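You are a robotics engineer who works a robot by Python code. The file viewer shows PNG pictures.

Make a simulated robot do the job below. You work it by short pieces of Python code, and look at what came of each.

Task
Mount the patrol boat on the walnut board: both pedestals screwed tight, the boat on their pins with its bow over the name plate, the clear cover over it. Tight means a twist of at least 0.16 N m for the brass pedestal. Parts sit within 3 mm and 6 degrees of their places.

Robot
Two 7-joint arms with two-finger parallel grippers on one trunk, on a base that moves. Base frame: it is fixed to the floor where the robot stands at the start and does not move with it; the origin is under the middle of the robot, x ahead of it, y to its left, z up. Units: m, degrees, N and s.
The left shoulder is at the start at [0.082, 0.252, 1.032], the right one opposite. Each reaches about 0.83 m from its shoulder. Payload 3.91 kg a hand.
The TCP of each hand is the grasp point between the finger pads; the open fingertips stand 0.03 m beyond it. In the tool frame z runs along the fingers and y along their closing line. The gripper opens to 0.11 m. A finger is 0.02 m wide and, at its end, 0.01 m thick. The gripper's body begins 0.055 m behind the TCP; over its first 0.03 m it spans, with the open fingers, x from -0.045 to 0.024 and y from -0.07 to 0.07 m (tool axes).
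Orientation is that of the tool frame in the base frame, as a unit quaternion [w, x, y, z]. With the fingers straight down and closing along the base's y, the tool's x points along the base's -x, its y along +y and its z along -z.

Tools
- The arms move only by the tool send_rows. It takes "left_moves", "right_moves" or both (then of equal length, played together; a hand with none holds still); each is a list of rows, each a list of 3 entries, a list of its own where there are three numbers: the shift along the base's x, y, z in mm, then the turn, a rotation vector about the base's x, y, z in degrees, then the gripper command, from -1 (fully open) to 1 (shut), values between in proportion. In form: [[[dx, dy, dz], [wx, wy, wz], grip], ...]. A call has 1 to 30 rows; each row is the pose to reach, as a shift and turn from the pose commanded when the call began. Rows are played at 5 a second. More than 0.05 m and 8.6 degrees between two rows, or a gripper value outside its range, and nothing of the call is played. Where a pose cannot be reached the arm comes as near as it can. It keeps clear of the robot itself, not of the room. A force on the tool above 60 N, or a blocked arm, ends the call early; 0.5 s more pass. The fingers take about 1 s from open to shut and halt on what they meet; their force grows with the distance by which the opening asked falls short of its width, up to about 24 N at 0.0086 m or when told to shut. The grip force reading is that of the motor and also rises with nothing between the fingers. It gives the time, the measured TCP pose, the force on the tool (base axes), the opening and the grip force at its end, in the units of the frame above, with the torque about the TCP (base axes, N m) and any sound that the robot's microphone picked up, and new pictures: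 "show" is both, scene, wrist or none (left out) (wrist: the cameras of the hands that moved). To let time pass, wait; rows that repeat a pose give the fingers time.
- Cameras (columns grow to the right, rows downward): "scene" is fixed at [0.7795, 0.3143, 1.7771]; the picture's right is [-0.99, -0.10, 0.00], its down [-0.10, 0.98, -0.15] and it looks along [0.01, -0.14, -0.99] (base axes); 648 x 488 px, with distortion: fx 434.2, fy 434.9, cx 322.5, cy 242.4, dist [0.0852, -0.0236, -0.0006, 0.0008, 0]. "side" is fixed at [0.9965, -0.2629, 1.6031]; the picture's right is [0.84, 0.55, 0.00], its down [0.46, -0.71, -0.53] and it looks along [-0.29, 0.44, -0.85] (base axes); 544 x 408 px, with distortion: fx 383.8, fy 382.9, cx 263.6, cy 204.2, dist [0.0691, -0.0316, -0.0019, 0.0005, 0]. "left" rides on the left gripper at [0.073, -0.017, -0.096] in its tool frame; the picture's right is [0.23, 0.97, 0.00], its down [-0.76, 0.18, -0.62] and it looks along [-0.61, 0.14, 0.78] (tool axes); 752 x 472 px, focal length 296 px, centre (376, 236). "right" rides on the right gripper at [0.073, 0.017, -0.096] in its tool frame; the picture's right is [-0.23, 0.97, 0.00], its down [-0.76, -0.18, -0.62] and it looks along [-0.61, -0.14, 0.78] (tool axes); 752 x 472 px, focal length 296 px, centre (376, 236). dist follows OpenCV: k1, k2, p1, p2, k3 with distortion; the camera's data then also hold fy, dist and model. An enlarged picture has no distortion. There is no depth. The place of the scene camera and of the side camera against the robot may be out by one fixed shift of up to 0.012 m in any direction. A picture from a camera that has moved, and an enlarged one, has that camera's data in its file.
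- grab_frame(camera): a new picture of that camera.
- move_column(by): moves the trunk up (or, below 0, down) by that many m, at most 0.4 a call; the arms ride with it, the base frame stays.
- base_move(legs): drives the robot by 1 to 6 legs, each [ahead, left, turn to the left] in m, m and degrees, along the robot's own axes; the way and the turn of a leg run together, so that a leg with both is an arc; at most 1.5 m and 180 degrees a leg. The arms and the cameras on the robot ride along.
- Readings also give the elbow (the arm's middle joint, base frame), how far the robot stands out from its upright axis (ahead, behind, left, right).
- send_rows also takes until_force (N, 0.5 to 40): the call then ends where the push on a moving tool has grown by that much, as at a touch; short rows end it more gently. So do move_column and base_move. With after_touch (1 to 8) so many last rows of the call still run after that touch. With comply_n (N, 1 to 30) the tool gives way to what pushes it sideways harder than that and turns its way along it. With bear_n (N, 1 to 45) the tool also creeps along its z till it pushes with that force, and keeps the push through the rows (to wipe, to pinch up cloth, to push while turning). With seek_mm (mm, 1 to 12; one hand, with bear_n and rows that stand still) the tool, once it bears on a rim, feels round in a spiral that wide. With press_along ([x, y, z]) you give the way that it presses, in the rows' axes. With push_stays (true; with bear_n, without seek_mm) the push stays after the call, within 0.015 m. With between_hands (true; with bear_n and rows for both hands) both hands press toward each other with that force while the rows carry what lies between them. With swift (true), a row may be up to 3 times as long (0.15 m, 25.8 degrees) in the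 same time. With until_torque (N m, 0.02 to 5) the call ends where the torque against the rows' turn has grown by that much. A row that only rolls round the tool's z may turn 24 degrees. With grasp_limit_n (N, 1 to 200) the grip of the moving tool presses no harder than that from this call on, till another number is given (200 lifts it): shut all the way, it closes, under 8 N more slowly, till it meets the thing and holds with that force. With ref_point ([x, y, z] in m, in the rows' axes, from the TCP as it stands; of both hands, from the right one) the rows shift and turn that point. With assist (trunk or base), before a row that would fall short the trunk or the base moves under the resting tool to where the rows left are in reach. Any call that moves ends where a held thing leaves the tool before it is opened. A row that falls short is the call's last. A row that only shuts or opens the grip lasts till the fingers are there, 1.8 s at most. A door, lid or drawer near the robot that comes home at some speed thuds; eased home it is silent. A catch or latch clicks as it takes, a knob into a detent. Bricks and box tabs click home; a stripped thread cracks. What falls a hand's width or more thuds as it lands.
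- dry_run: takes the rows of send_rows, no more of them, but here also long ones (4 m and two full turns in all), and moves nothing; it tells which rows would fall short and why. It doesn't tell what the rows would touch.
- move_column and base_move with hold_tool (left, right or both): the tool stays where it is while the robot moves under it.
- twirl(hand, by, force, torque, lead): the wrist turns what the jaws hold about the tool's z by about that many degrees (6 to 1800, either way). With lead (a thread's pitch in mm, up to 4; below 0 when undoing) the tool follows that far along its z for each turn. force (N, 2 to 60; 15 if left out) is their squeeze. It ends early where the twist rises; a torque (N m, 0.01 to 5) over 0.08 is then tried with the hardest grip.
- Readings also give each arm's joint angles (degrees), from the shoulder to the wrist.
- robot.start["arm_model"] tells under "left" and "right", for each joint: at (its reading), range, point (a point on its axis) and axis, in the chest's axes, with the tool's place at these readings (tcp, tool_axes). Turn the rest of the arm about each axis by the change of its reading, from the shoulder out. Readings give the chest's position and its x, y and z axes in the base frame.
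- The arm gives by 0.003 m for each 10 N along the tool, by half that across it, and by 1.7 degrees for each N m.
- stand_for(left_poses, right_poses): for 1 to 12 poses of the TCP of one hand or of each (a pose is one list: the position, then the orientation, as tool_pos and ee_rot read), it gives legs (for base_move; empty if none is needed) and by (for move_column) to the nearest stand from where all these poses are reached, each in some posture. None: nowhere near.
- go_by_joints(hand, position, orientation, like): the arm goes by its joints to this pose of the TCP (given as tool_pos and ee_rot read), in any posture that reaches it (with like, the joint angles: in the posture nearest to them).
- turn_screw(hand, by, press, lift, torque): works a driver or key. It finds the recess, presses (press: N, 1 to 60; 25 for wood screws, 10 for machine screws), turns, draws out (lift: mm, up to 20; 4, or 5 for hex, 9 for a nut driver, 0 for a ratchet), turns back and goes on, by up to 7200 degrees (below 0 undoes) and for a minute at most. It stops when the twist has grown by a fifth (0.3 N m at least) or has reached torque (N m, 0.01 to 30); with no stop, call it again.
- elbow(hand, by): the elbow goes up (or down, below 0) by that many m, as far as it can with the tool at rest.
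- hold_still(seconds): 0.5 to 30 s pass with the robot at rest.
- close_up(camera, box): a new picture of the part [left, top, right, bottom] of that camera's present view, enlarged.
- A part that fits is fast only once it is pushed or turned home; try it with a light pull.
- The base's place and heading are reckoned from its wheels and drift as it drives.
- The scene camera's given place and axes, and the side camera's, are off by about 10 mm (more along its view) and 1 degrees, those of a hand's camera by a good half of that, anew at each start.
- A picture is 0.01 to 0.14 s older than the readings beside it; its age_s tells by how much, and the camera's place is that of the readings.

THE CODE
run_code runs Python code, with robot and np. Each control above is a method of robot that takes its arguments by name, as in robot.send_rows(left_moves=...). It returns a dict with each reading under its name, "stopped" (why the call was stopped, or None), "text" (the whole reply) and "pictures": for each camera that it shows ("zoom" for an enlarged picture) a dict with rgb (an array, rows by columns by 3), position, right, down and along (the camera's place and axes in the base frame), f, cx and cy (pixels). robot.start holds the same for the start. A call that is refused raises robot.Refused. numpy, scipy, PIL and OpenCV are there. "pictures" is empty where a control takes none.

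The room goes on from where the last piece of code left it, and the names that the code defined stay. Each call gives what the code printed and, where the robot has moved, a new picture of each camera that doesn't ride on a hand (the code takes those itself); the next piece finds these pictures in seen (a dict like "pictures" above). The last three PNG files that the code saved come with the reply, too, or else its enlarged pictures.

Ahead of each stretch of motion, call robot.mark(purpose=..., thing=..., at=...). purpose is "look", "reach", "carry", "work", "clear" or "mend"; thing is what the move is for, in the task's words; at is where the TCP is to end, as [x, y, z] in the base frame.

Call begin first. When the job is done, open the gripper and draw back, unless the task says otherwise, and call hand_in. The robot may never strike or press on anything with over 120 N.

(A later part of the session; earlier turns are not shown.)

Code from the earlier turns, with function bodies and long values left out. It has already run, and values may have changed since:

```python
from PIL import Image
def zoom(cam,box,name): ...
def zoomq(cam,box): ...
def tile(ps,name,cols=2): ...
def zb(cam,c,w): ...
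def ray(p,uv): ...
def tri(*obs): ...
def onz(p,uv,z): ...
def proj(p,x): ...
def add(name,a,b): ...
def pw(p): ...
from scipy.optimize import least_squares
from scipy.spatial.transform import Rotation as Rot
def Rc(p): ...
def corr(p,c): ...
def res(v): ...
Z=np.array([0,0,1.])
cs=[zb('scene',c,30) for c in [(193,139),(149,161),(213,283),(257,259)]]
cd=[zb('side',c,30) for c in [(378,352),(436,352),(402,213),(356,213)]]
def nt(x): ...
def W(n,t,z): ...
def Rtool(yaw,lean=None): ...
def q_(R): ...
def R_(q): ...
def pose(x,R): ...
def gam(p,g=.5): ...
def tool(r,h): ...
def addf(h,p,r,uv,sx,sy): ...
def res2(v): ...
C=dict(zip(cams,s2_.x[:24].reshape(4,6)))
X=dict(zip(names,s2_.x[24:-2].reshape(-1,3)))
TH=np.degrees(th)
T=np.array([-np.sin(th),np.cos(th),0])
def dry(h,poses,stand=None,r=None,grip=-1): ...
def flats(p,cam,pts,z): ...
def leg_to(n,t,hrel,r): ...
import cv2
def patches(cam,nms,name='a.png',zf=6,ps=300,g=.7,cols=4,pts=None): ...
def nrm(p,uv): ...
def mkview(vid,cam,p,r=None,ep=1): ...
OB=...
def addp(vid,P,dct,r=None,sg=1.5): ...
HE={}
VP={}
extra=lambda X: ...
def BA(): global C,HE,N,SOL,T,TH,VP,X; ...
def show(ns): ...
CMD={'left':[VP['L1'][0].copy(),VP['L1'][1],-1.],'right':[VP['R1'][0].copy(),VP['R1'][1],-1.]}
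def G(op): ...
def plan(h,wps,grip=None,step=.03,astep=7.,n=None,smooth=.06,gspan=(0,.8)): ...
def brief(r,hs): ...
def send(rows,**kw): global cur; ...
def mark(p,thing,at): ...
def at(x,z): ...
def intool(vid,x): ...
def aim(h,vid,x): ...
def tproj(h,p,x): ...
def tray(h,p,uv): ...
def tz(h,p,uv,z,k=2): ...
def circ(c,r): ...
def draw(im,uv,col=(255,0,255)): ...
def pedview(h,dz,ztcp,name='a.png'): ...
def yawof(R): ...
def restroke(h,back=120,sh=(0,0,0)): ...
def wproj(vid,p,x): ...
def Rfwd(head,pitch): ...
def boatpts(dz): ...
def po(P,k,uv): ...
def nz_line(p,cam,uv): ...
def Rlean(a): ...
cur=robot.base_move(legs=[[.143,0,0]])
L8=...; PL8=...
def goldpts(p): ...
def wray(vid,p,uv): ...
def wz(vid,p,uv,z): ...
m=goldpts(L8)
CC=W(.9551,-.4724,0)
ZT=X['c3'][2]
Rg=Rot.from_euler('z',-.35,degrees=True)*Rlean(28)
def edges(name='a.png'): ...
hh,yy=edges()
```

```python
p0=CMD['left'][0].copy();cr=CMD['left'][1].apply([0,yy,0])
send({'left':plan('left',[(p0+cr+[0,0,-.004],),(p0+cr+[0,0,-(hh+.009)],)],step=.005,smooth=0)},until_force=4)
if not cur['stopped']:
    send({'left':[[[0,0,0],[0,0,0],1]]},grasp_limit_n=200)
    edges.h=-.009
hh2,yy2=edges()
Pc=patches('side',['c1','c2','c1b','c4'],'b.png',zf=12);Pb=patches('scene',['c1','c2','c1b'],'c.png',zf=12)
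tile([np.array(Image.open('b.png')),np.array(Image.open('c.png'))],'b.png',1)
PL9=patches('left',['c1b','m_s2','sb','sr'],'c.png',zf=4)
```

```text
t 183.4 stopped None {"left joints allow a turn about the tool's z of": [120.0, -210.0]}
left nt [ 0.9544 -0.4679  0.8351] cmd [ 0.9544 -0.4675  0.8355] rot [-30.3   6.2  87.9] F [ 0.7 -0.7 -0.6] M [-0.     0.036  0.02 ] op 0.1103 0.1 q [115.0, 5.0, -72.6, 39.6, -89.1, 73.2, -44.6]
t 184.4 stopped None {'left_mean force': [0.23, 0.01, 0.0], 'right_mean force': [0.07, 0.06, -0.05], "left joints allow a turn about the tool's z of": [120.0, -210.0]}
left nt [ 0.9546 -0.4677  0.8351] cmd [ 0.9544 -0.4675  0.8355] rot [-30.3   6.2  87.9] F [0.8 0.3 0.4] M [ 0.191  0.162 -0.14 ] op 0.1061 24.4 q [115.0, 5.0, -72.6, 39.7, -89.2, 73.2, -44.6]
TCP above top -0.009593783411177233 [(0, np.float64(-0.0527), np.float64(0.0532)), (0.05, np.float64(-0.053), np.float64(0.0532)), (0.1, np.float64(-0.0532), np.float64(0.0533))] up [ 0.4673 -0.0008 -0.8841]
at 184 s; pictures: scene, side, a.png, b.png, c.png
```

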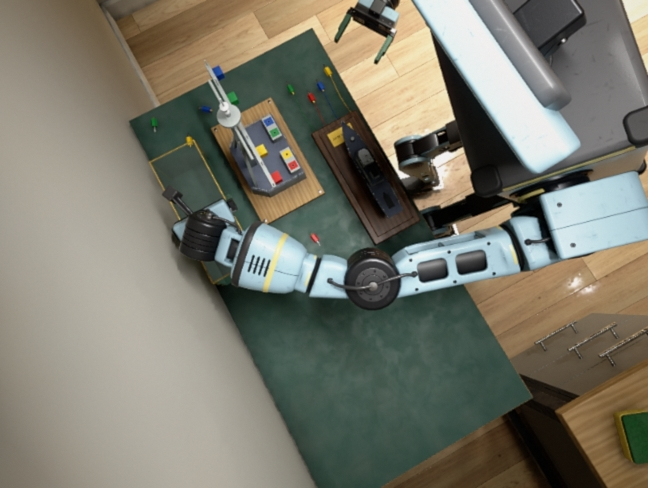

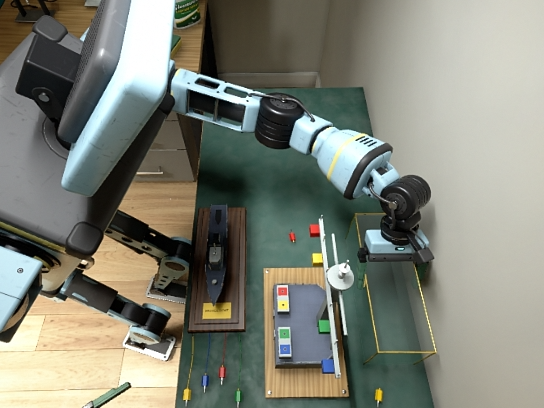

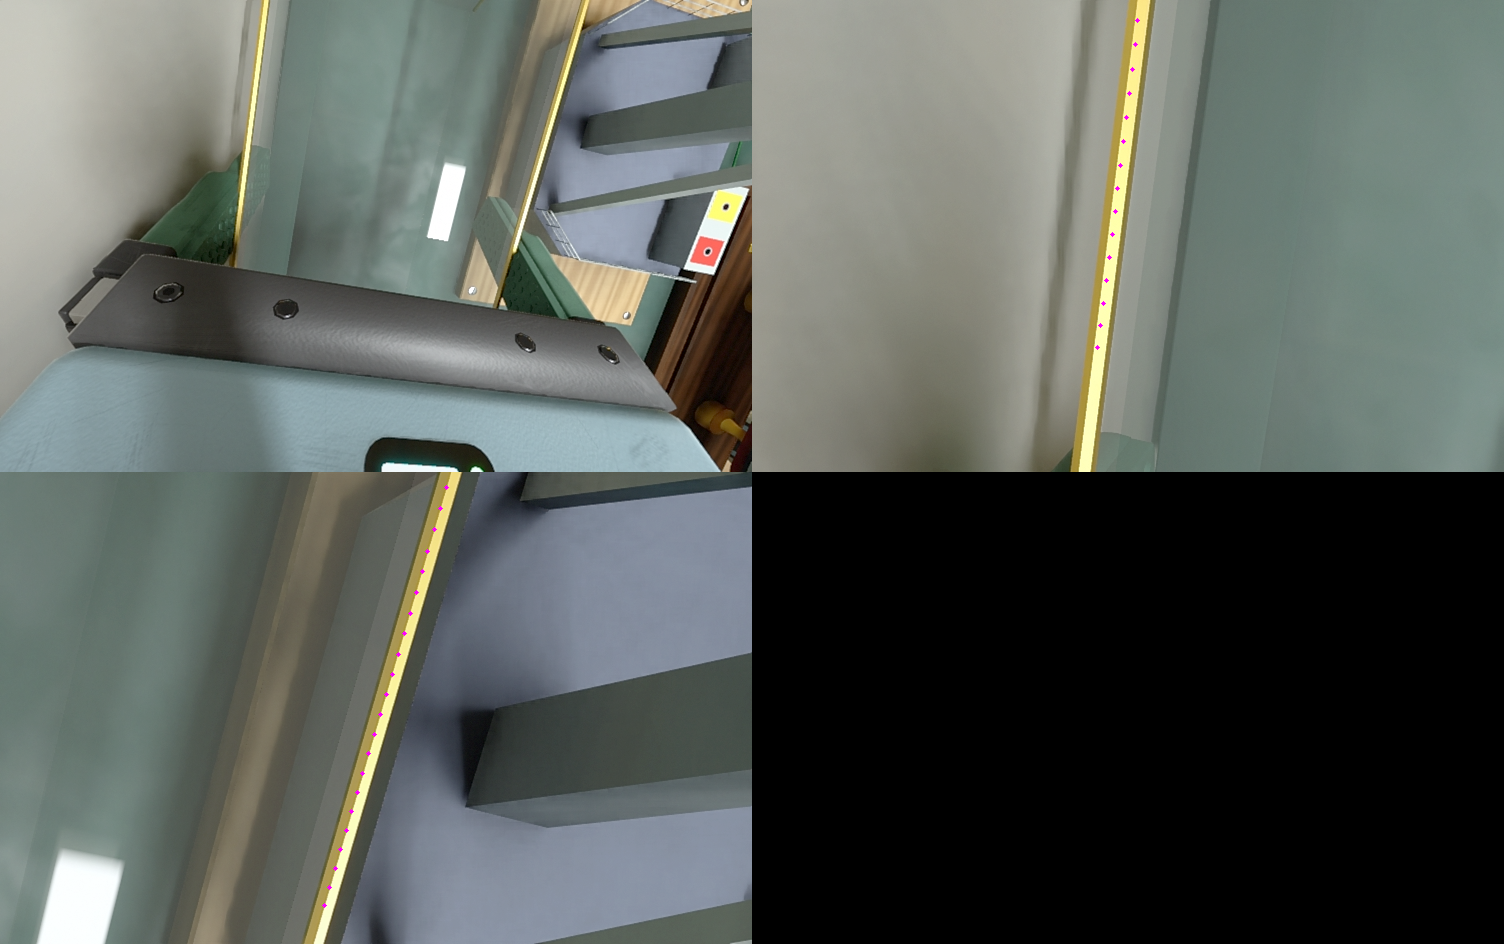

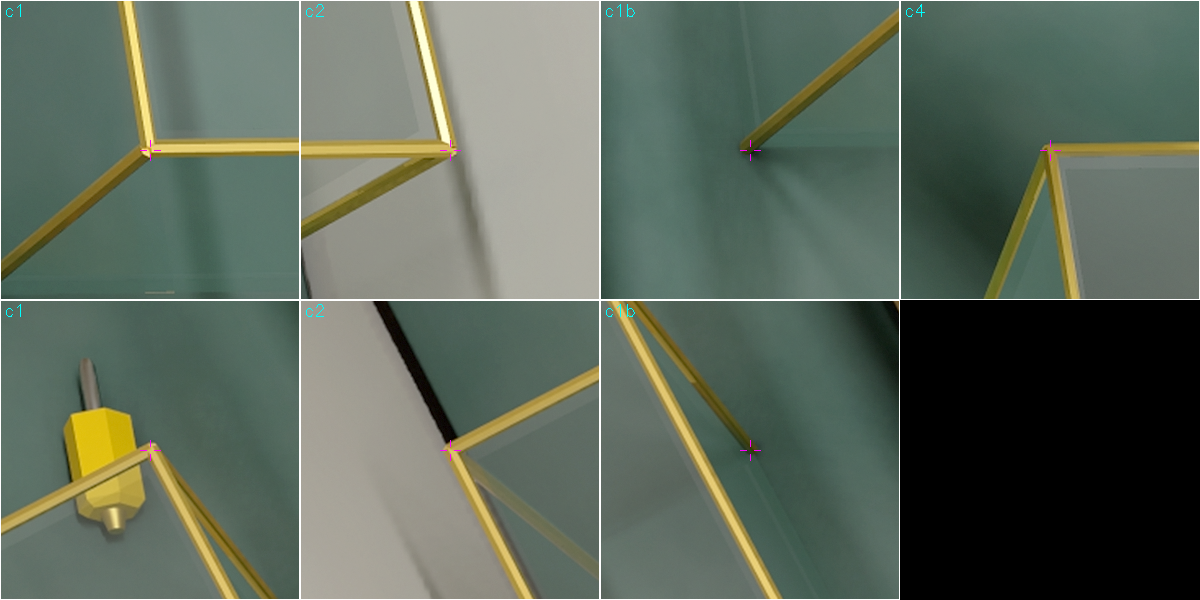

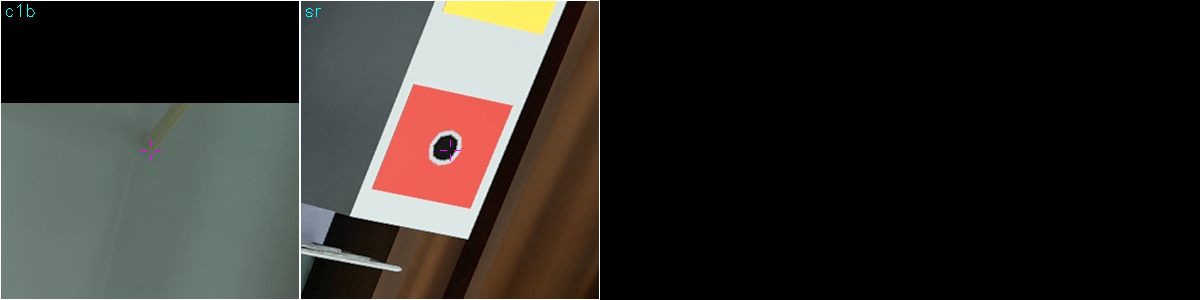

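```python
PM=(X['PA']+X['PB'])/2
mark('carry','clear cover',at(PM,.851)+T*.005)
G0=[CMD['left'][0].copy(),CMD['left'][1]];p0=G0[0]
rows=plan('left',[(p0+W(-.004,0,.035),),(W(.94,-.40,.885),),(W(.92,-.19,.92),)],step=.025,smooth=.03)
o=robot.dry_run(left_moves=rows);print(o['text'])
if 'every' in o['text']: send({'left':rows})
hh2,yy2=edges()
hs=zoomq('scene',[380,0,648,250]);hd_=zoomq('side',[0,0,272,310]);tile([gam(hs,.6),gam(hd_,.6)],'b.png')
```

```text
every row is in reach
t 187.9 stopped None {"left joints allow a turn about the tool's z of": [130.0, -220.0]}
left nt [ 0.9207 -0.1911  0.9192] cmd [ 0.92 -0.19  0.92] rot [-30.1   6.2  87.9] F [ 0.2  0.2 -5. ] M [ 0.008 -0.006  0.01 ] op 0.1061 23.6 q [114.2, 51.2, -66.0, 84.0, -78.7, 85.4, -42.8]
TCP above top -0.009140913306907333 [(0, np.float64(-0.0529), np.float64(0.0524)), (0.05, np.float64(-0.053), np.float64(0.0532)), (0.1, np.float64(-0.0532), np.float64(0.0539))] up [ 0.4658  0.0002 -0.8849]
at 188 s; pictures: scene, side, a.png, b.png
```

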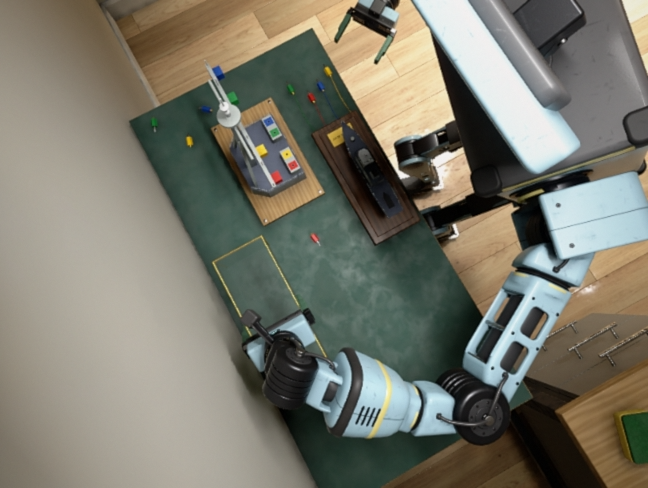

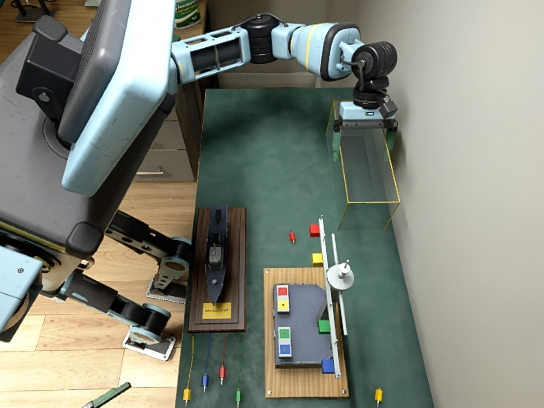

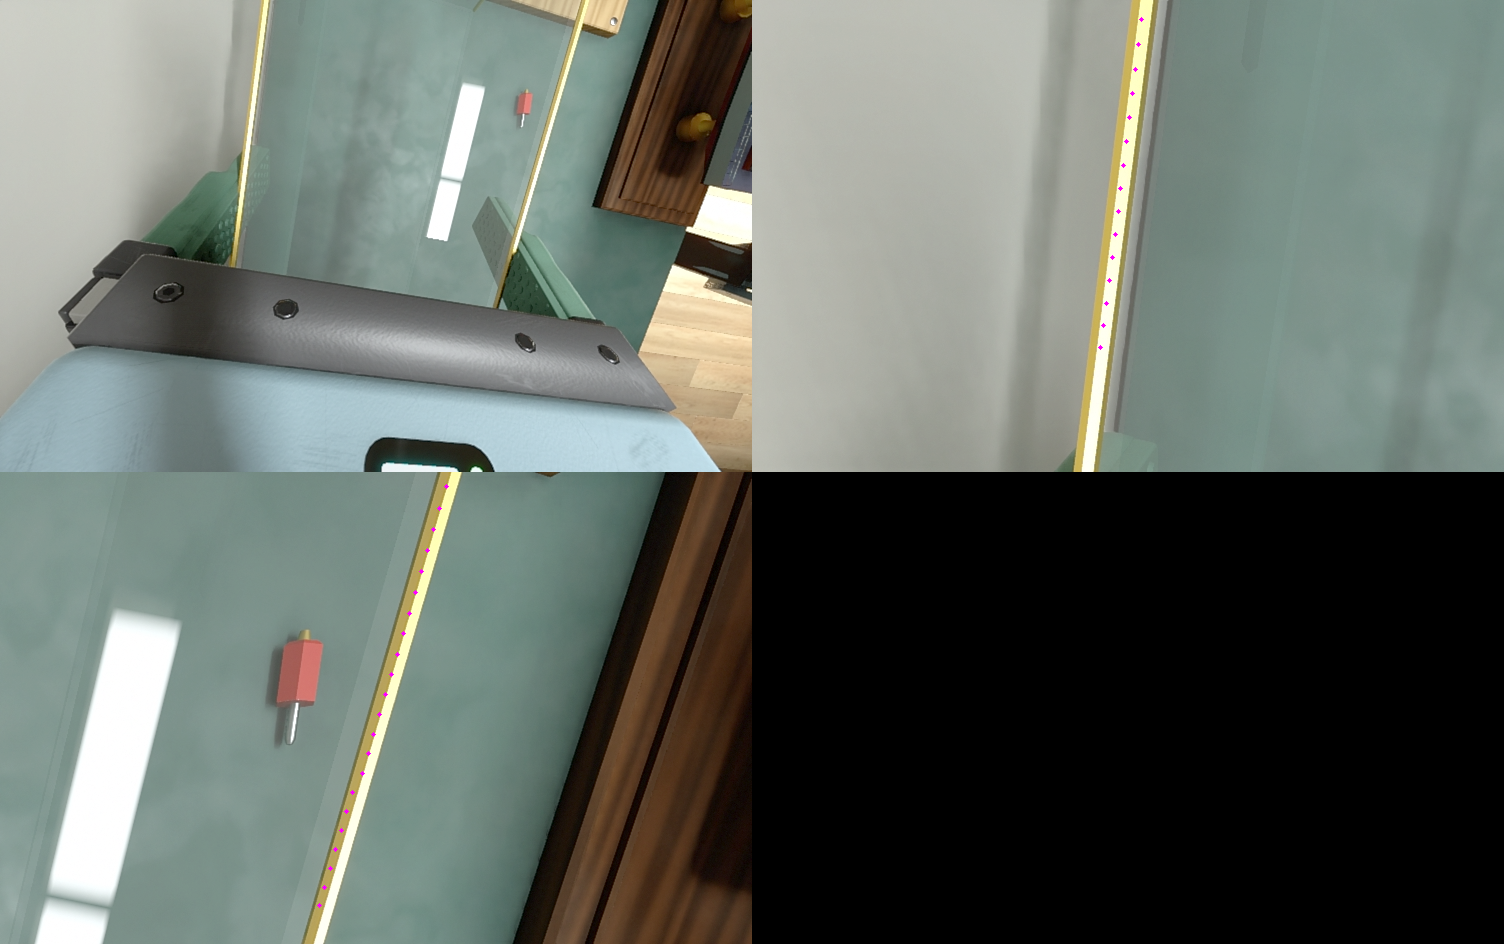

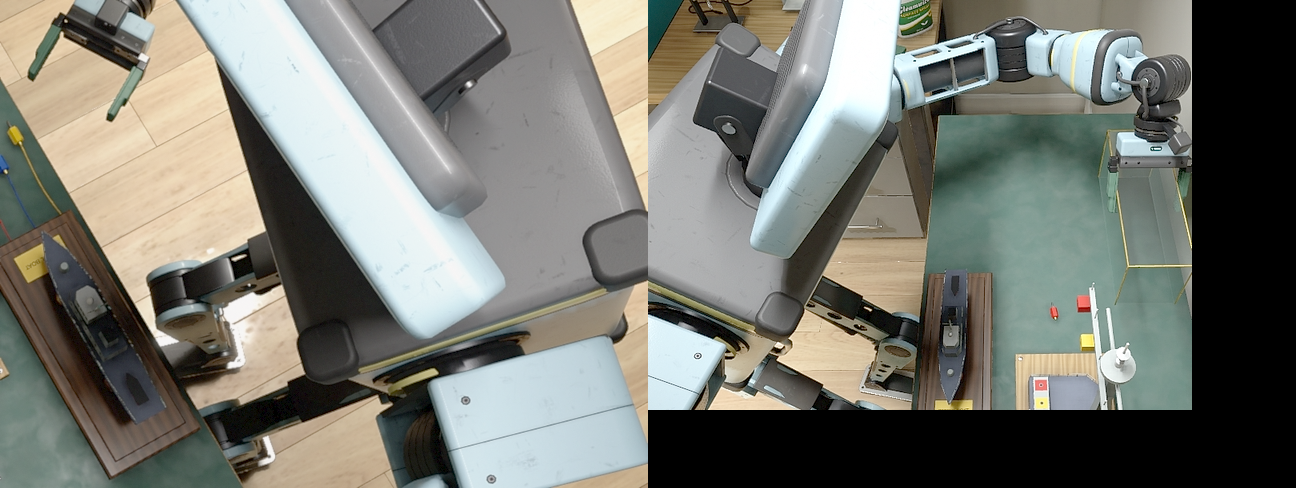

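```python
a,b=corr(hs,C['scene']),corr(hd_,C['side'])
for nm,u,v in [('bumper',(328,345),(885-648,132)),('head corner',(415,322),(868-648,0))]:
    x,e=tri((a,u),(b,v));print(nm,nt(x),e)
for z in (1.0,1.04,1.08): print(z,nt(onz(a,(298,360),z)),nt(onz(a,(218,70),z)),nt(onz(b,(803-648,315),z)))
print(nt(np.array(cur['chest position'])))
Rb=CMD['left'][1]
print(dry('left',[(W(.72,-.19,1.),Rb),(W(.63,-.25,1.),Rb),(W(.583,-.387,1.),Rb),(W(.583,-.387,.85),Rb)],None,cur,1)['text'])
```

```text
bumper [ 0.506  -0.2211  1.0976] [0.003443657512007673, 0.0034436575120076023]
head corner [ 0.5279 -0.196   1.2705] [0.003206170899627708, 0.0032061708996278054]
1.0 [ 0.487  -0.2286  1.    ] [ 0.4046 -0.51    1.    ] [ 0.4089 -0.4594  1.    ]
1.04 [ 0.5045 -0.2259  1.04  ] [ 0.4264 -0.4927  1.04  ] [ 0.4274 -0.48    1.04  ]
1.08 [ 0.522  -0.2231  1.08  ] [ 0.4482 -0.4754  1.08  ] [ 0.4459 -0.5005  1.08  ]
[ 0.3258 -0.3235  1.046 ]
every row is in reach
at 188 s; pictures: scene, side
```

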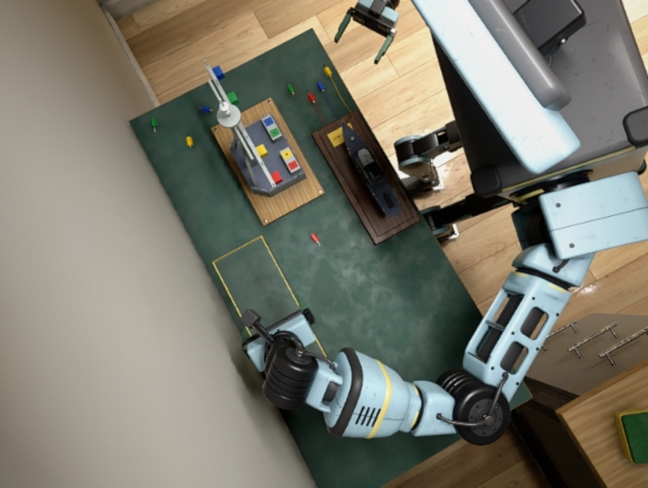

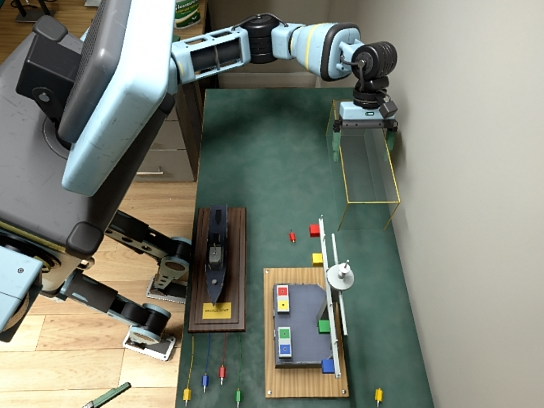

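```python
b0=np.array(cur['robot x, y, heading'])
cur=robot.base_move(legs=[[-.12,0,0]]);print(cur['stopped'],cur['robot x, y, heading'],b0)
EP=3
for h in CMD: CMD[h][0],CMD[h][1]=tool(cur,h)
brief(cur,CMD)
if not cur['stopped']:
    Rt=Rot.from_euler('z',.3,degrees=True)*G0[1]
    rows=plan('left',[(W(.70,-.19,.995),Rt),(W(.61,-.27,1.),),(at(PM,.995)+T*.005,)],step=.025,smooth=.05)
    o=robot.dry_run(left_moves=rows);print(o['text'])
    if 'every' in o['text']: send({'left':rows})
d=X['PA']-X['PB'];PY=np.degrees(np.arctan2(d[1],d[0]));Tb=d*[1,1,0]/np.linalg.norm(d[:2]);Nb=np.cross(Tb,Z)
def covpts(ztop):
    o={}
    for k,(a,b) in {'c1':(-1,-1),'c2':(1,-1),'c3':(1,1),'c4':(-1,1)}.items():
        o[k]=at(PM,ztop)+Nb*a*.053+Tb*b*.15025;o[k+'b']=o[k]-Z*.1265
    return o
cp=covpts(1.0035)
Pc=patches('side',['c1','c2','c1b','c2b','c3','c4','c3b','c4b'],'a.png',zf=8,pts=cp);Pb=patches('scene',['c1','c2','c1b','c2b','c3','c4','c3b','c4b'],'b.png',zf=8,pts=cp)
L10=robot.grab_frame(camera='left')['pictures']['left'];R10=robot.grab_frame(camera='right')['pictures']['right'];tile([gam(L10,.7),gam(R10,.7)],'c.png',1)
```

```text
None [0.2744, -0.1493, 18.4] [ 0.3911 -0.1092 18.3   ]
t 189.4 stopped None {}
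left nt [ 0.8031 -0.1597  0.9205] cmd [ 0.8031 -0.1597  0.9205] rot [-30.2   6.2  87.8] F [ 0.3 -0.6 -3.9] M [ 0.025 -0.017 -0.01 ] op 0.1061 23.9 q [114.2, 51.2, -66.0, 83.9, -78.7, 85.4, -42.8]
right nt [ 0.2902 -0.6856  0.7017] cmd [ 0.2902 -0.6856  0.7017] rot [ 69.  -59.6  25. ] F [-0.  -0.2 -0.6] M [-0.008 -0.031 -0.02 ] op 0.1083 0.0 q [95.6, 86.9, -147.8, 110.1, 48.6, 72.5, -13.6]
every row is in reach
t 193.3 stopped None {"left joints allow a turn about the tool's z of": [180.0, -160.0]}
left nt [ 0.5826 -0.389   0.9942] cmd [ 0.5822 -0.3873  0.995 ] rot [-30.2   6.2  87.8] F [ 0.1  0.3 -5.1] M [0.011 0.017 0.02 ] op 0.1061 23.8 q [126.7, 27.3, -70.1, 113.1, -85.0, 81.2, 12.5]
at 193 s; pictures: scene, side, a.png, b.png, c.png
```

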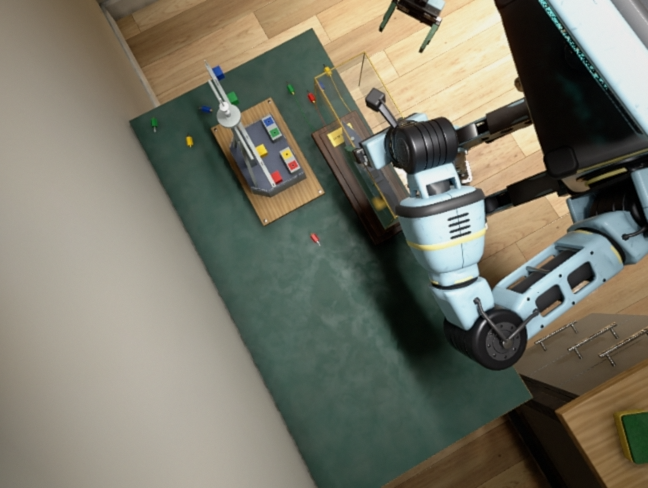

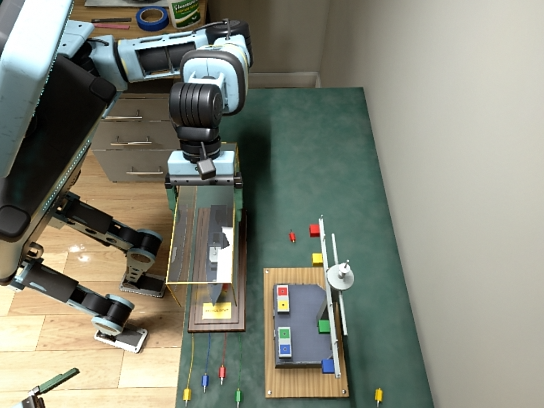

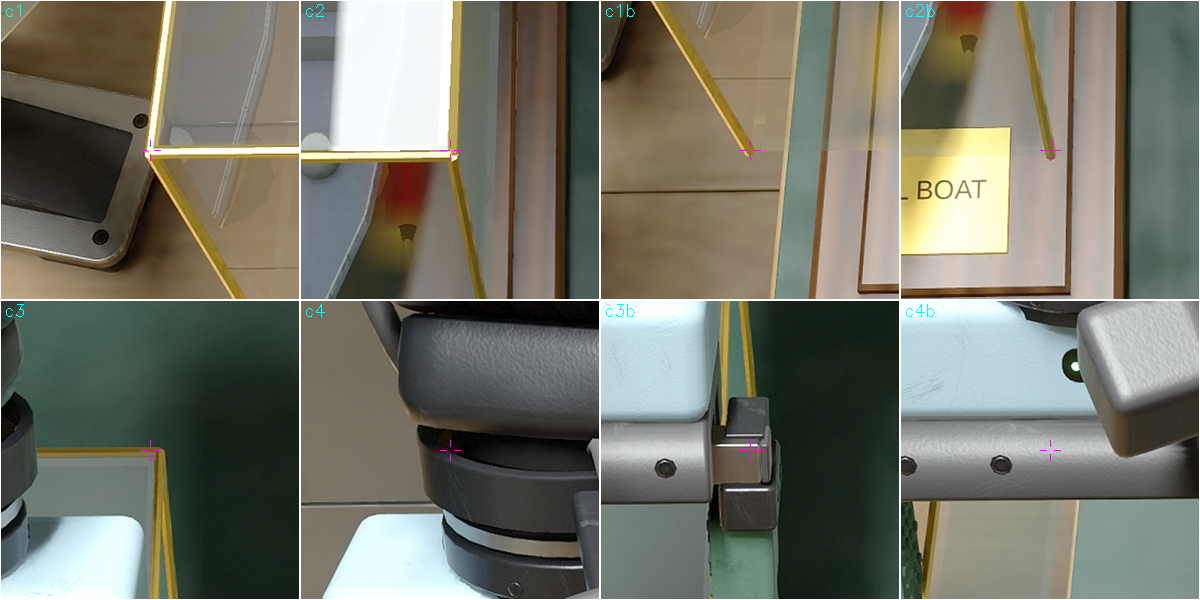

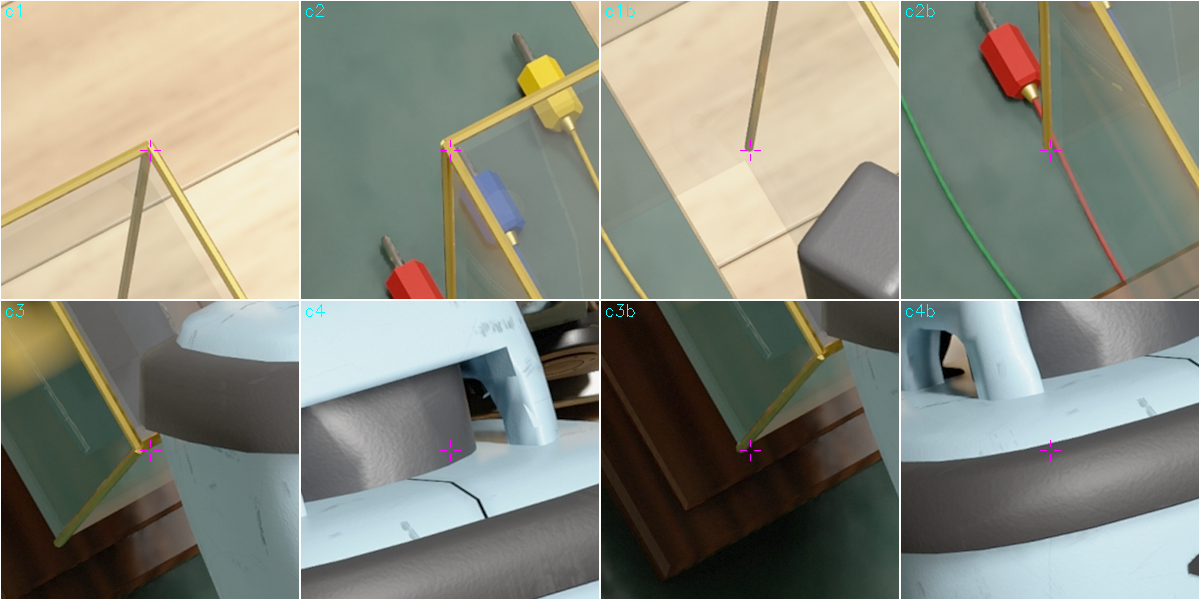

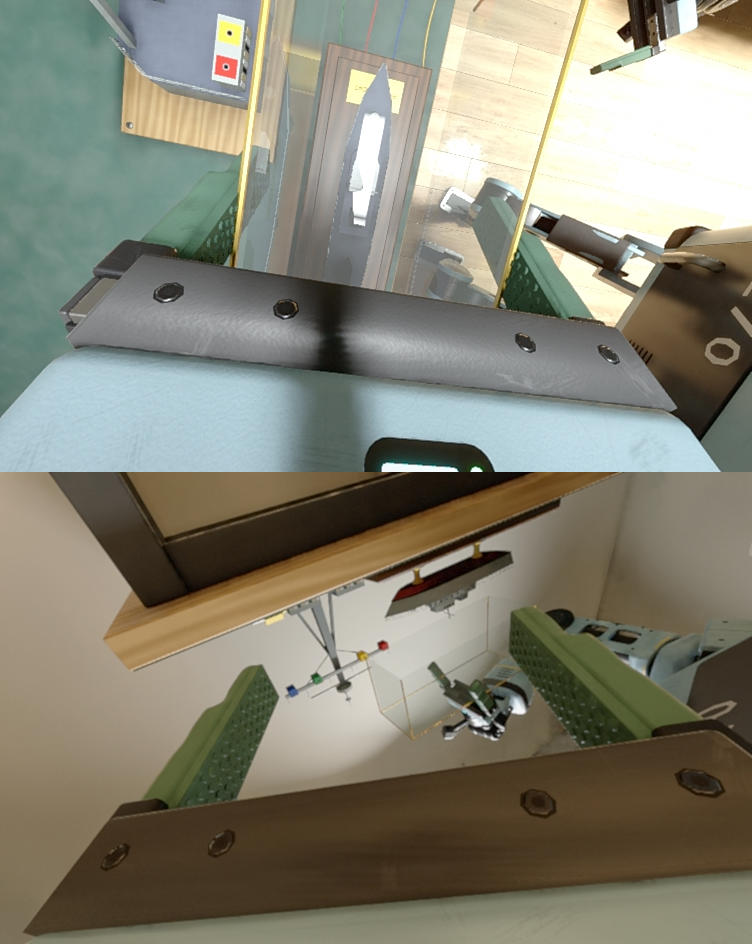

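```python
def covfit(ztop,ol):
    P=covpts(ztop);c=at(PM,ztop-.1265)
    def f(v):
        R=Rot.from_rotvec(v[3:]);return np.concatenate([(proj(p,R.apply(P[k]-c)+c+v[:3])-uv) for k,(p,uv) in ol])
    s=least_squares(f,np.zeros(6),x_scale=.01);print('rim centre off mm',nt(s.x[:3])*1000,'rot',np.degrees(nt(s.x[3:])),'res',s.fun.round(1))
    return s.x[:3],Rot.from_rotvec(s.x[3:])
ol=[(k,po(Pc,k,uv)) for k,uv in {'c1':(150,154),'c2':(453,155),'c1b':(750,154),'c2b':(1051,156),'c3':(159,452)}.items()]+[(k,po(Pb,k,uv)) for k,uv in {'c1':(149,147),'c2':(447,145),'c1b':(750,147),'c2b':(1047,146),'c3':(140,448),'c3b':(741,448)}.items()]
dt_,dR=covfit(1.0035,ol)
def covfix(dt_,dR):
    arm=W(0,-.005,-.118);return CMD['left'][0]-dt_+arm-dR.inv().apply(arm),dR.inv()*CMD['left'][1]
x,R=covfix(dt_,dR)
if np.linalg.norm(dt_)<.005 and dR.magnitude()<.03:
    send({'left':plan('left',[(x+[0,0,-.03],R),(x+[0,0,-.131],)],step=.02,smooth=0)})
cp=covpts(.8725)
Pc=patches('side',['c1','c2','c1b','c2b','c3','c4','c3b','c4b'],'a.png',zf=12,pts=cp);Pb=patches('scene',['c1','c2','c1b','c2b','c3','c4','c3b','c4b'],'b.png',zf=12,pts=cp)
L11=robot.grab_frame(camera='left')['pictures']['left'];tile([gam(L11,.7),gam(zb('left',(460,50),160),.7),gam(zb('left',(310,80),160),.7),gam(zb('left',(440,240),160),.7)],'c.png')
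```

```text
rim centre off mm [ 0.9959 -1.0059  0.3912] rot [ 0.0449  0.0668 -0.3301] res [ 0.7 -0.8 -2.4  0.9 -0.3 -1.9 -0.5 -0.5 -1.1  0.9 -1.6  0.  -1.  -0.1
 -1.9  0.3  0.3 -0.6 -0.2  0.7  0.1  0.3]
t 195.6 stopped None {"left joints allow a turn about the tool's z of": [180.0, -160.0]}
left nt [ 0.5804 -0.3863  0.8626] cmd [ 0.5811 -0.3862  0.8636] rot [-30.2   6.2  88.2] F [ 0.3  0.3 -4.7] M [ 0.025 -0.017  0.   ] op 0.1061 23.6 q [113.0, 30.2, -78.8, 118.5, -101.5, 72.2, 12.7]
at 196 s; pictures: scene, side, a.png, b.png, c.png
```

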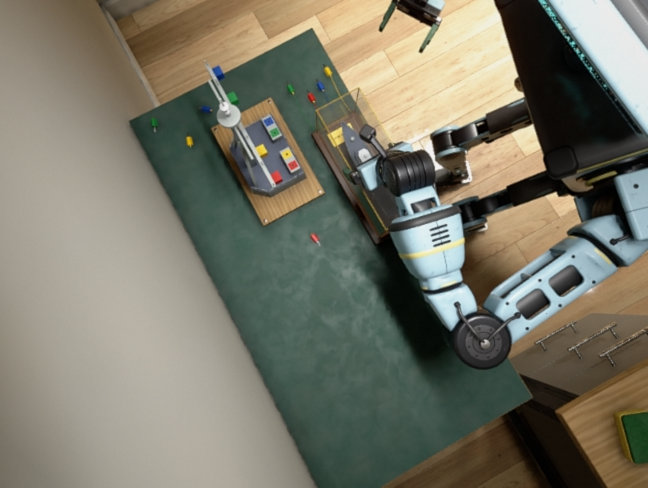

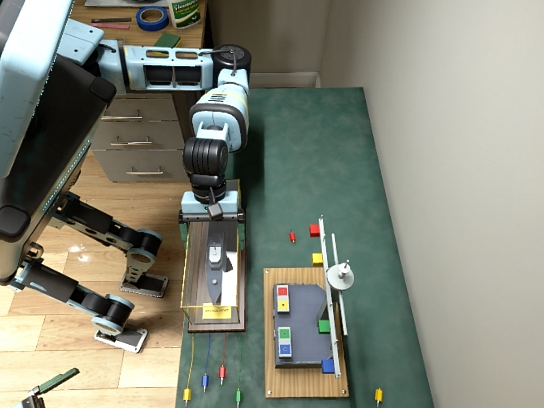

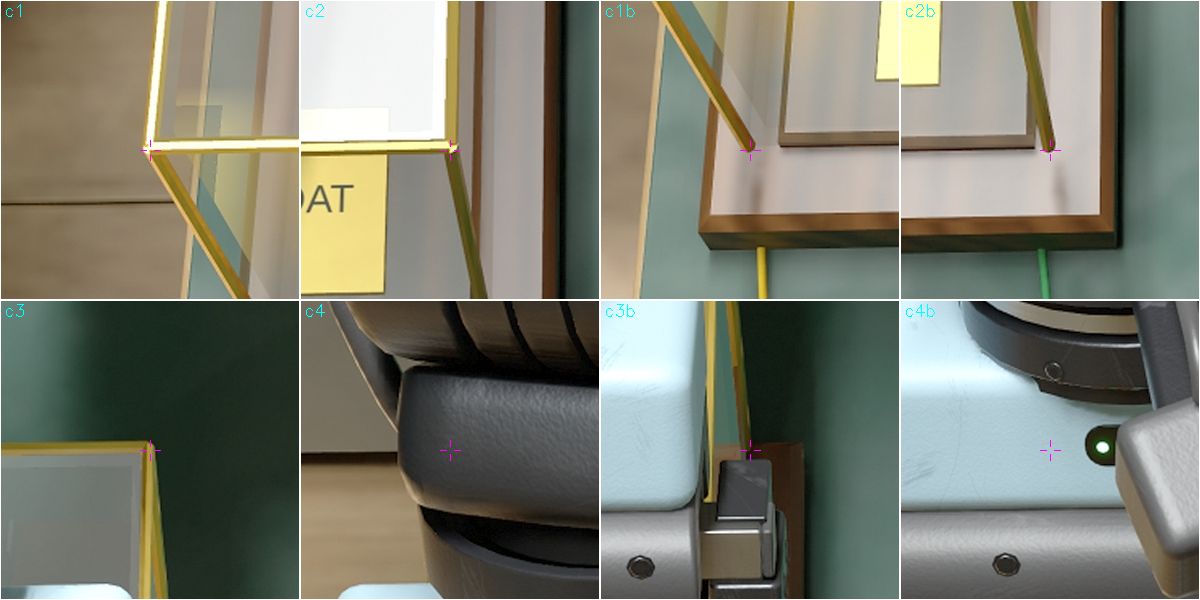

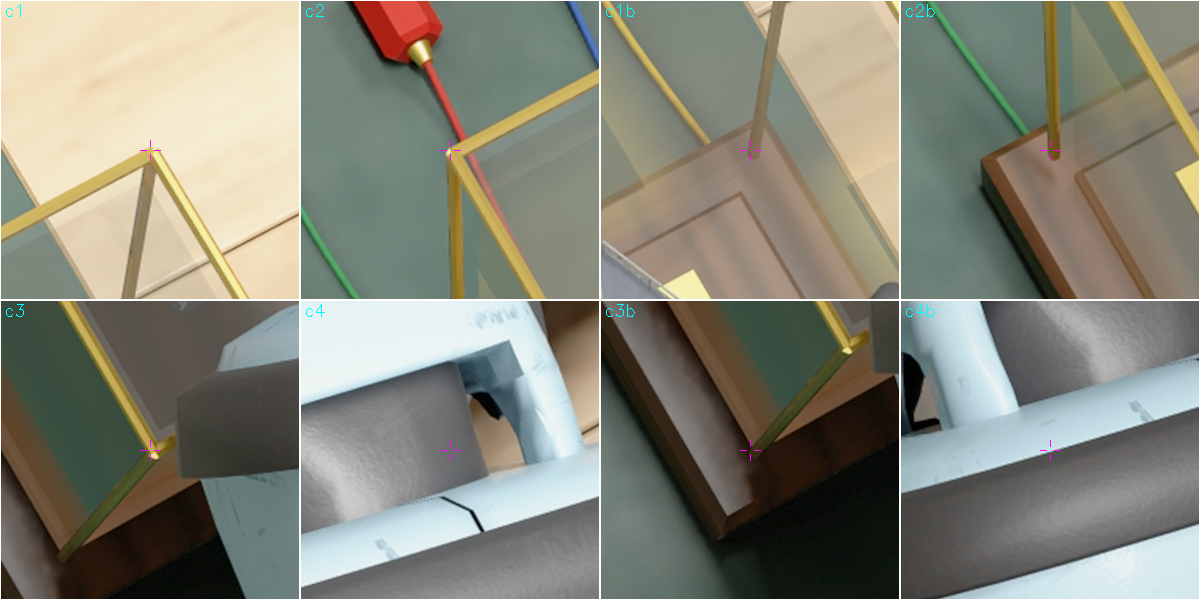

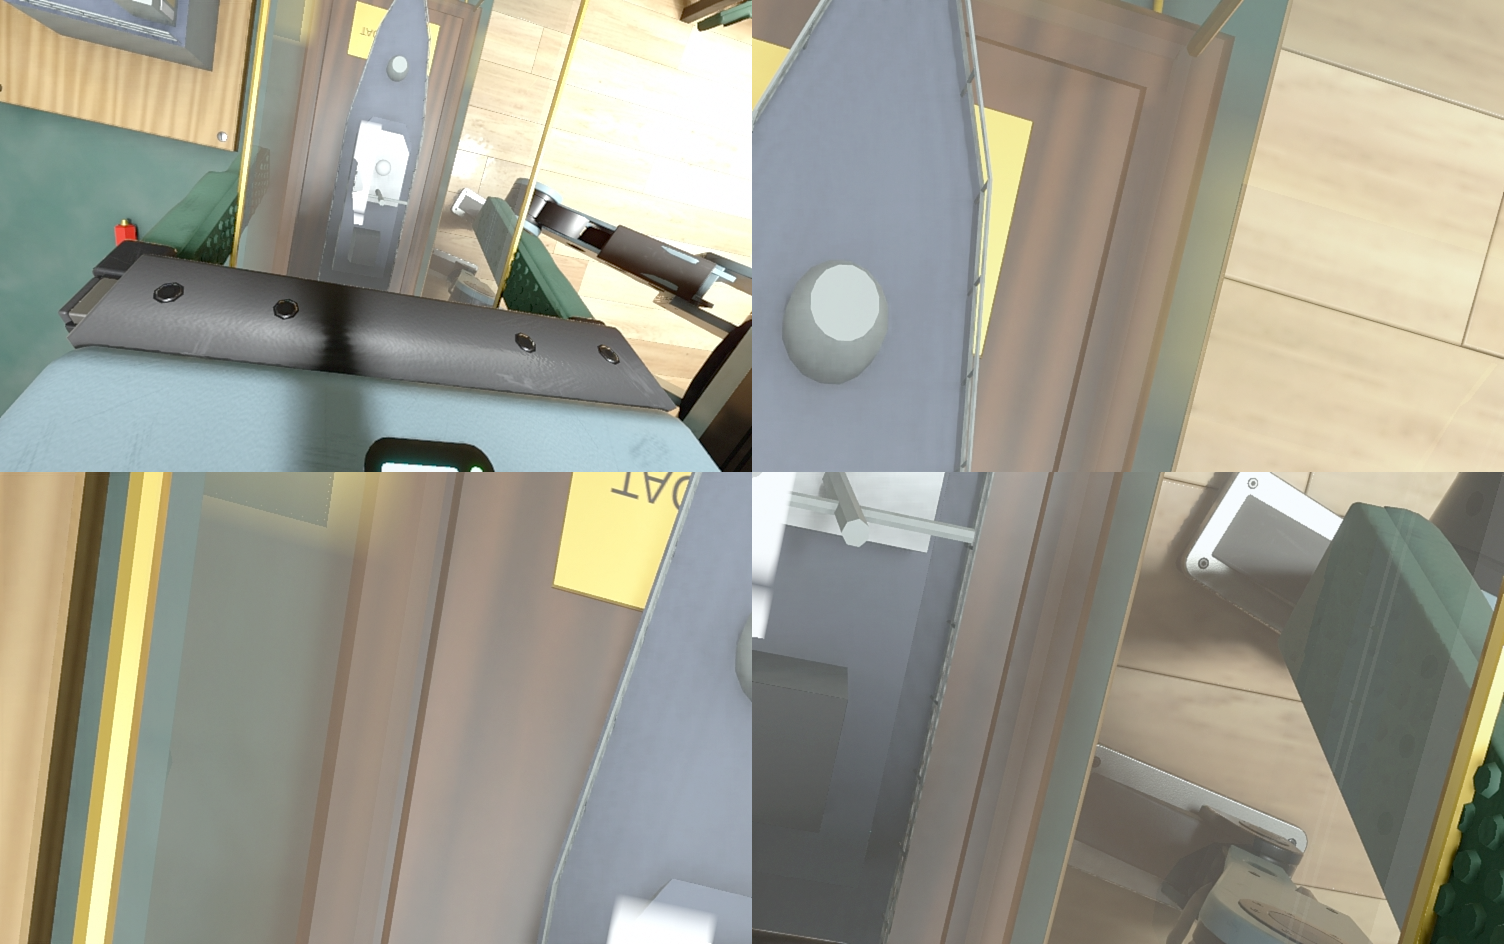

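```python
ol=[(k,po(Pc,k,uv)) for k,uv in {'c1':(150,147),'c2':(451,146),'c1b':(750,146),'c2b':(1049,146),'c3':(148,446)}.items()]+[(k,po(Pb,k,uv)) for k,uv in {'c1':(152,154),'c2':(453,153),'c1b':(754,154),'c2b':(1054,155),'c3':(155,453),'c3b':(753,453)}.items()]
dt_,dR=covfit(.8725,ol)
print([nt(X[k]-(X['s1']+X['s2'])/2) for k in ['i1','i2','i3','i4']])
print(nt(onz(*po(Pc,'c1b',(779,143)),.7375)-PM),nt(onz(*po(Pc,'c2b',(1034,146)),.7375)-PM),PY-TH)
x,R=covfix(dt_*[1,1,0],dR)
send({'left':plan('left',[(x+[0,0,-.003],R),(x+[0,0,-.019],)],step=.002,smooth=0)},until_force=8)
cp=covpts(.8595)
Pc=patches('side',['c1','c2','c1b','c2b','c3'],'a.png',zf=12,pts=cp);Pb=patches('scene',['c1','c2','c1b','c2b','c3','c3b'],'b.png',zf=12,pts=cp)
```

```text
rim centre off mm [-0.3286  0.9593 -0.0785] rot [0.115  0.0553 0.0422] res [ 0.6 -0.2 -1.7  0.  -0.3 -0.7  0.1 -0.6  0.2  0.6  0.1  0.  -0.3  0.8
 -1.3  0.  -0.5 -0.9 -0.9 -0.6  1.3  0.4]
[array([-0.0494, -0.1458, -0.0123]), array([ 0.0494, -0.1464, -0.0123]), array([ 0.0492,  0.1465, -0.0123]), array([-0.0481,  0.1458, -0.0122])]
[-0.0487 -0.1471 -0.043 ] [ 0.0502 -0.1469 -0.043 ] 90.26832864299618
t 198.3 stopped stopped in row 11 (left hand): the force on the tool changed by as much as was asked; the commanded pose now lies on the row's line, as far along as the tool got {"left joints allow a turn about the tool's z of": [180.0, -180.0], 'stopped in row 11 (left hand)': "the force on the tool changed by as much as was asked; the commanded pose now lies on the row's line, as far along as the tool got"}
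left nt [ 0.5817 -0.3864  0.8519] cmd [ 0.5817 -0.3864  0.8519] rot [-30.4   6.1  88.2] F [ 0.7  0.6 -2.7] M [-0.255 -0.095  0.   ] op 0.1061 24.1 q [112.4, 30.2, -80.3, 118.2, -102.9, 70.8, 12.7]
at 198 s; pictures: scene, side, a.png, b.png
```

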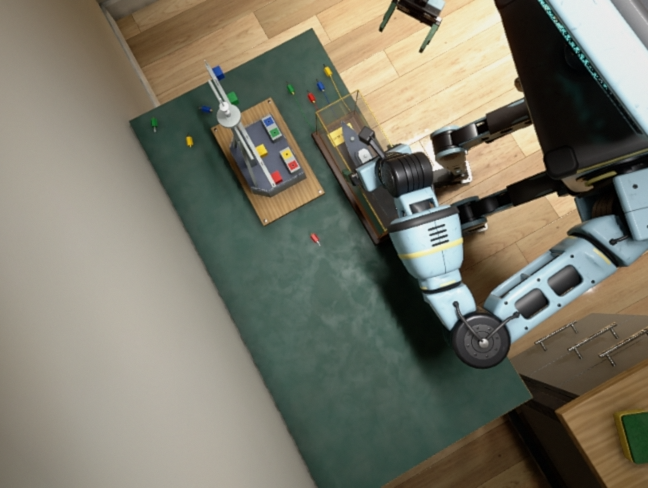

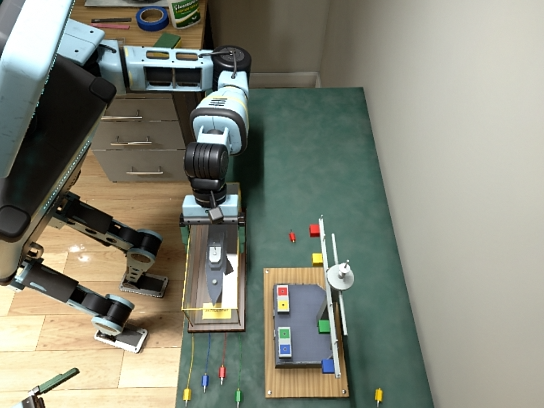

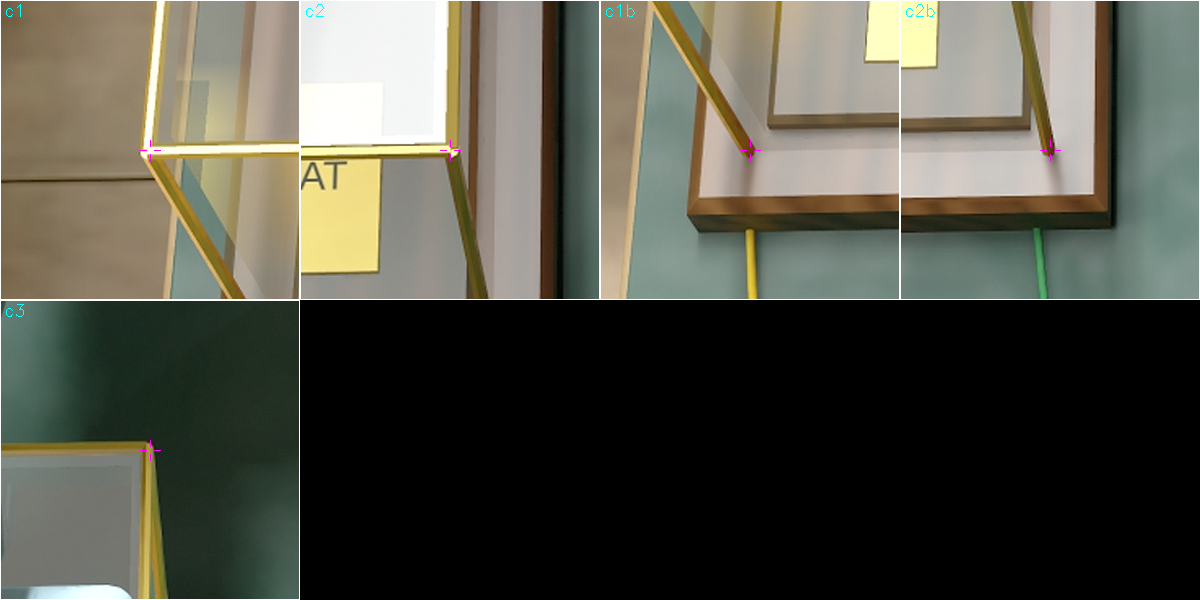

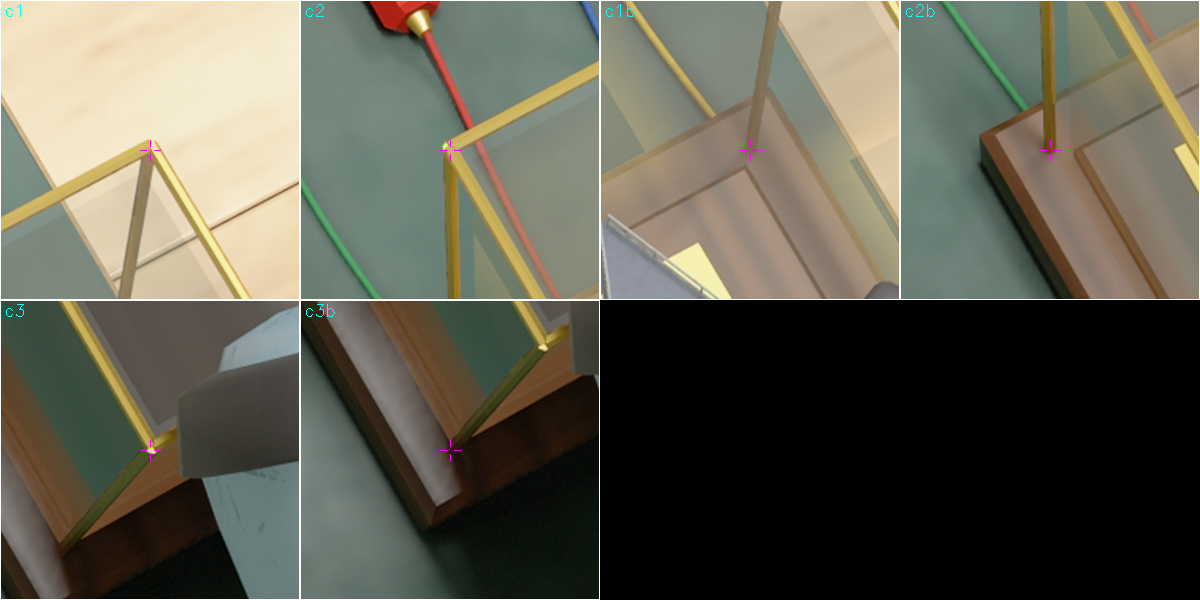

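```python
ol=[(k,po(Pc,k,uv)) for k,uv in {'c1':(148,152),'c2':(452,151),'c1b':(749,151),'c2b':(1049,151),'c3':(148,447)}.items()]+[(k,po(Pb,k,uv)) for k,uv in {'c1':(150,147),'c2':(449,146),'c1b':(752,149),'c2b':(1050,149),'c3':(152,448),'c3b':(450,448)}.items()]
dt_,dR=covfit(.8595,ol)
if np.linalg.norm(dt_)<.002 and np.degrees(dR.magnitude())<.4:
    xl=W(.60,-.15,.96);mark('clear','clear cover',xl)
    send({'left':[[[0,0,-.7],[0,0,0],1],[[0,0,-.7],[0,0,0],-1]]})
    if cur['left_opening']>.1095:
        p0=CMD['left'][0].copy()
        send({'left':plan('left',[(p0+[0,0,.07],),(p0+W(0,.05,.10),),(xl,Rlean(15))],step=.022,smooth=.03)})
    Pc=patches('side',['c1','c2','c1b','c2b','c3','c4','c3b','c4b'],'a.png',zf=12,pts=cp);Pb=patches('scene',['c1','c2','c1b','c2b','c3','c4','c3b','c4b','gunF','mastF','m_top','m_s3'],'b.png',zf=12,pts=cp)
    R10=robot.grab_frame(camera='right')['pictures']['right'];rz=zb('right',proj(corr(R10,C['right']),at(PM,.80)),240)
    tile([gam(rz,.7)[::-1,::-1],zb('side',(219,290),280),zb('scene',(350,160),270)],'c.png')
```

```text
rim centre off mm [-0.1238 -0.1145  0.7871] rot [0.1171 0.0116 0.0176] res [ 0.5 -0.2 -2.6 -0.1  0.4 -0.7 -0.  -1.   0.6  0.8 -0.6 -0.6  0.3  1.6
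 -1.8 -0.6 -0.1 -0.6 -1.4 -0.7  1.6  0.5]
t 198.9 stopped None {"left joints allow a turn about the tool's z of": [180.0, -180.0]}
left nt [ 0.5818 -0.3883  0.8497] cmd [ 0.5817 -0.3864  0.8512] rot [-30.4   6.1  88.2] F [-0.8  0.1  1.2] M [ 0.003 -0.014  0.   ] op 0.11 0.1 q [112.3, 30.2, -80.3, 118.2, -103.0, 70.7, 12.6]
t 202.8 stopped None {"left joints allow a turn about the tool's z of": [160.0, -180.0]}
left nt [ 0.6005 -0.1508  0.9582] cmd [ 0.6  -0.15  0.96] rot [-16.6   3.   89.7] F [ 0.1 -0.4  0.4] M [-0.011 -0.017  0.02 ] op 0.11 0.1 q [121.9, 65.0, -66.0, 129.0, -74.1, 92.6, -8.2]
at 203 s; pictures: scene, side, a.png, b.png, c.png
```

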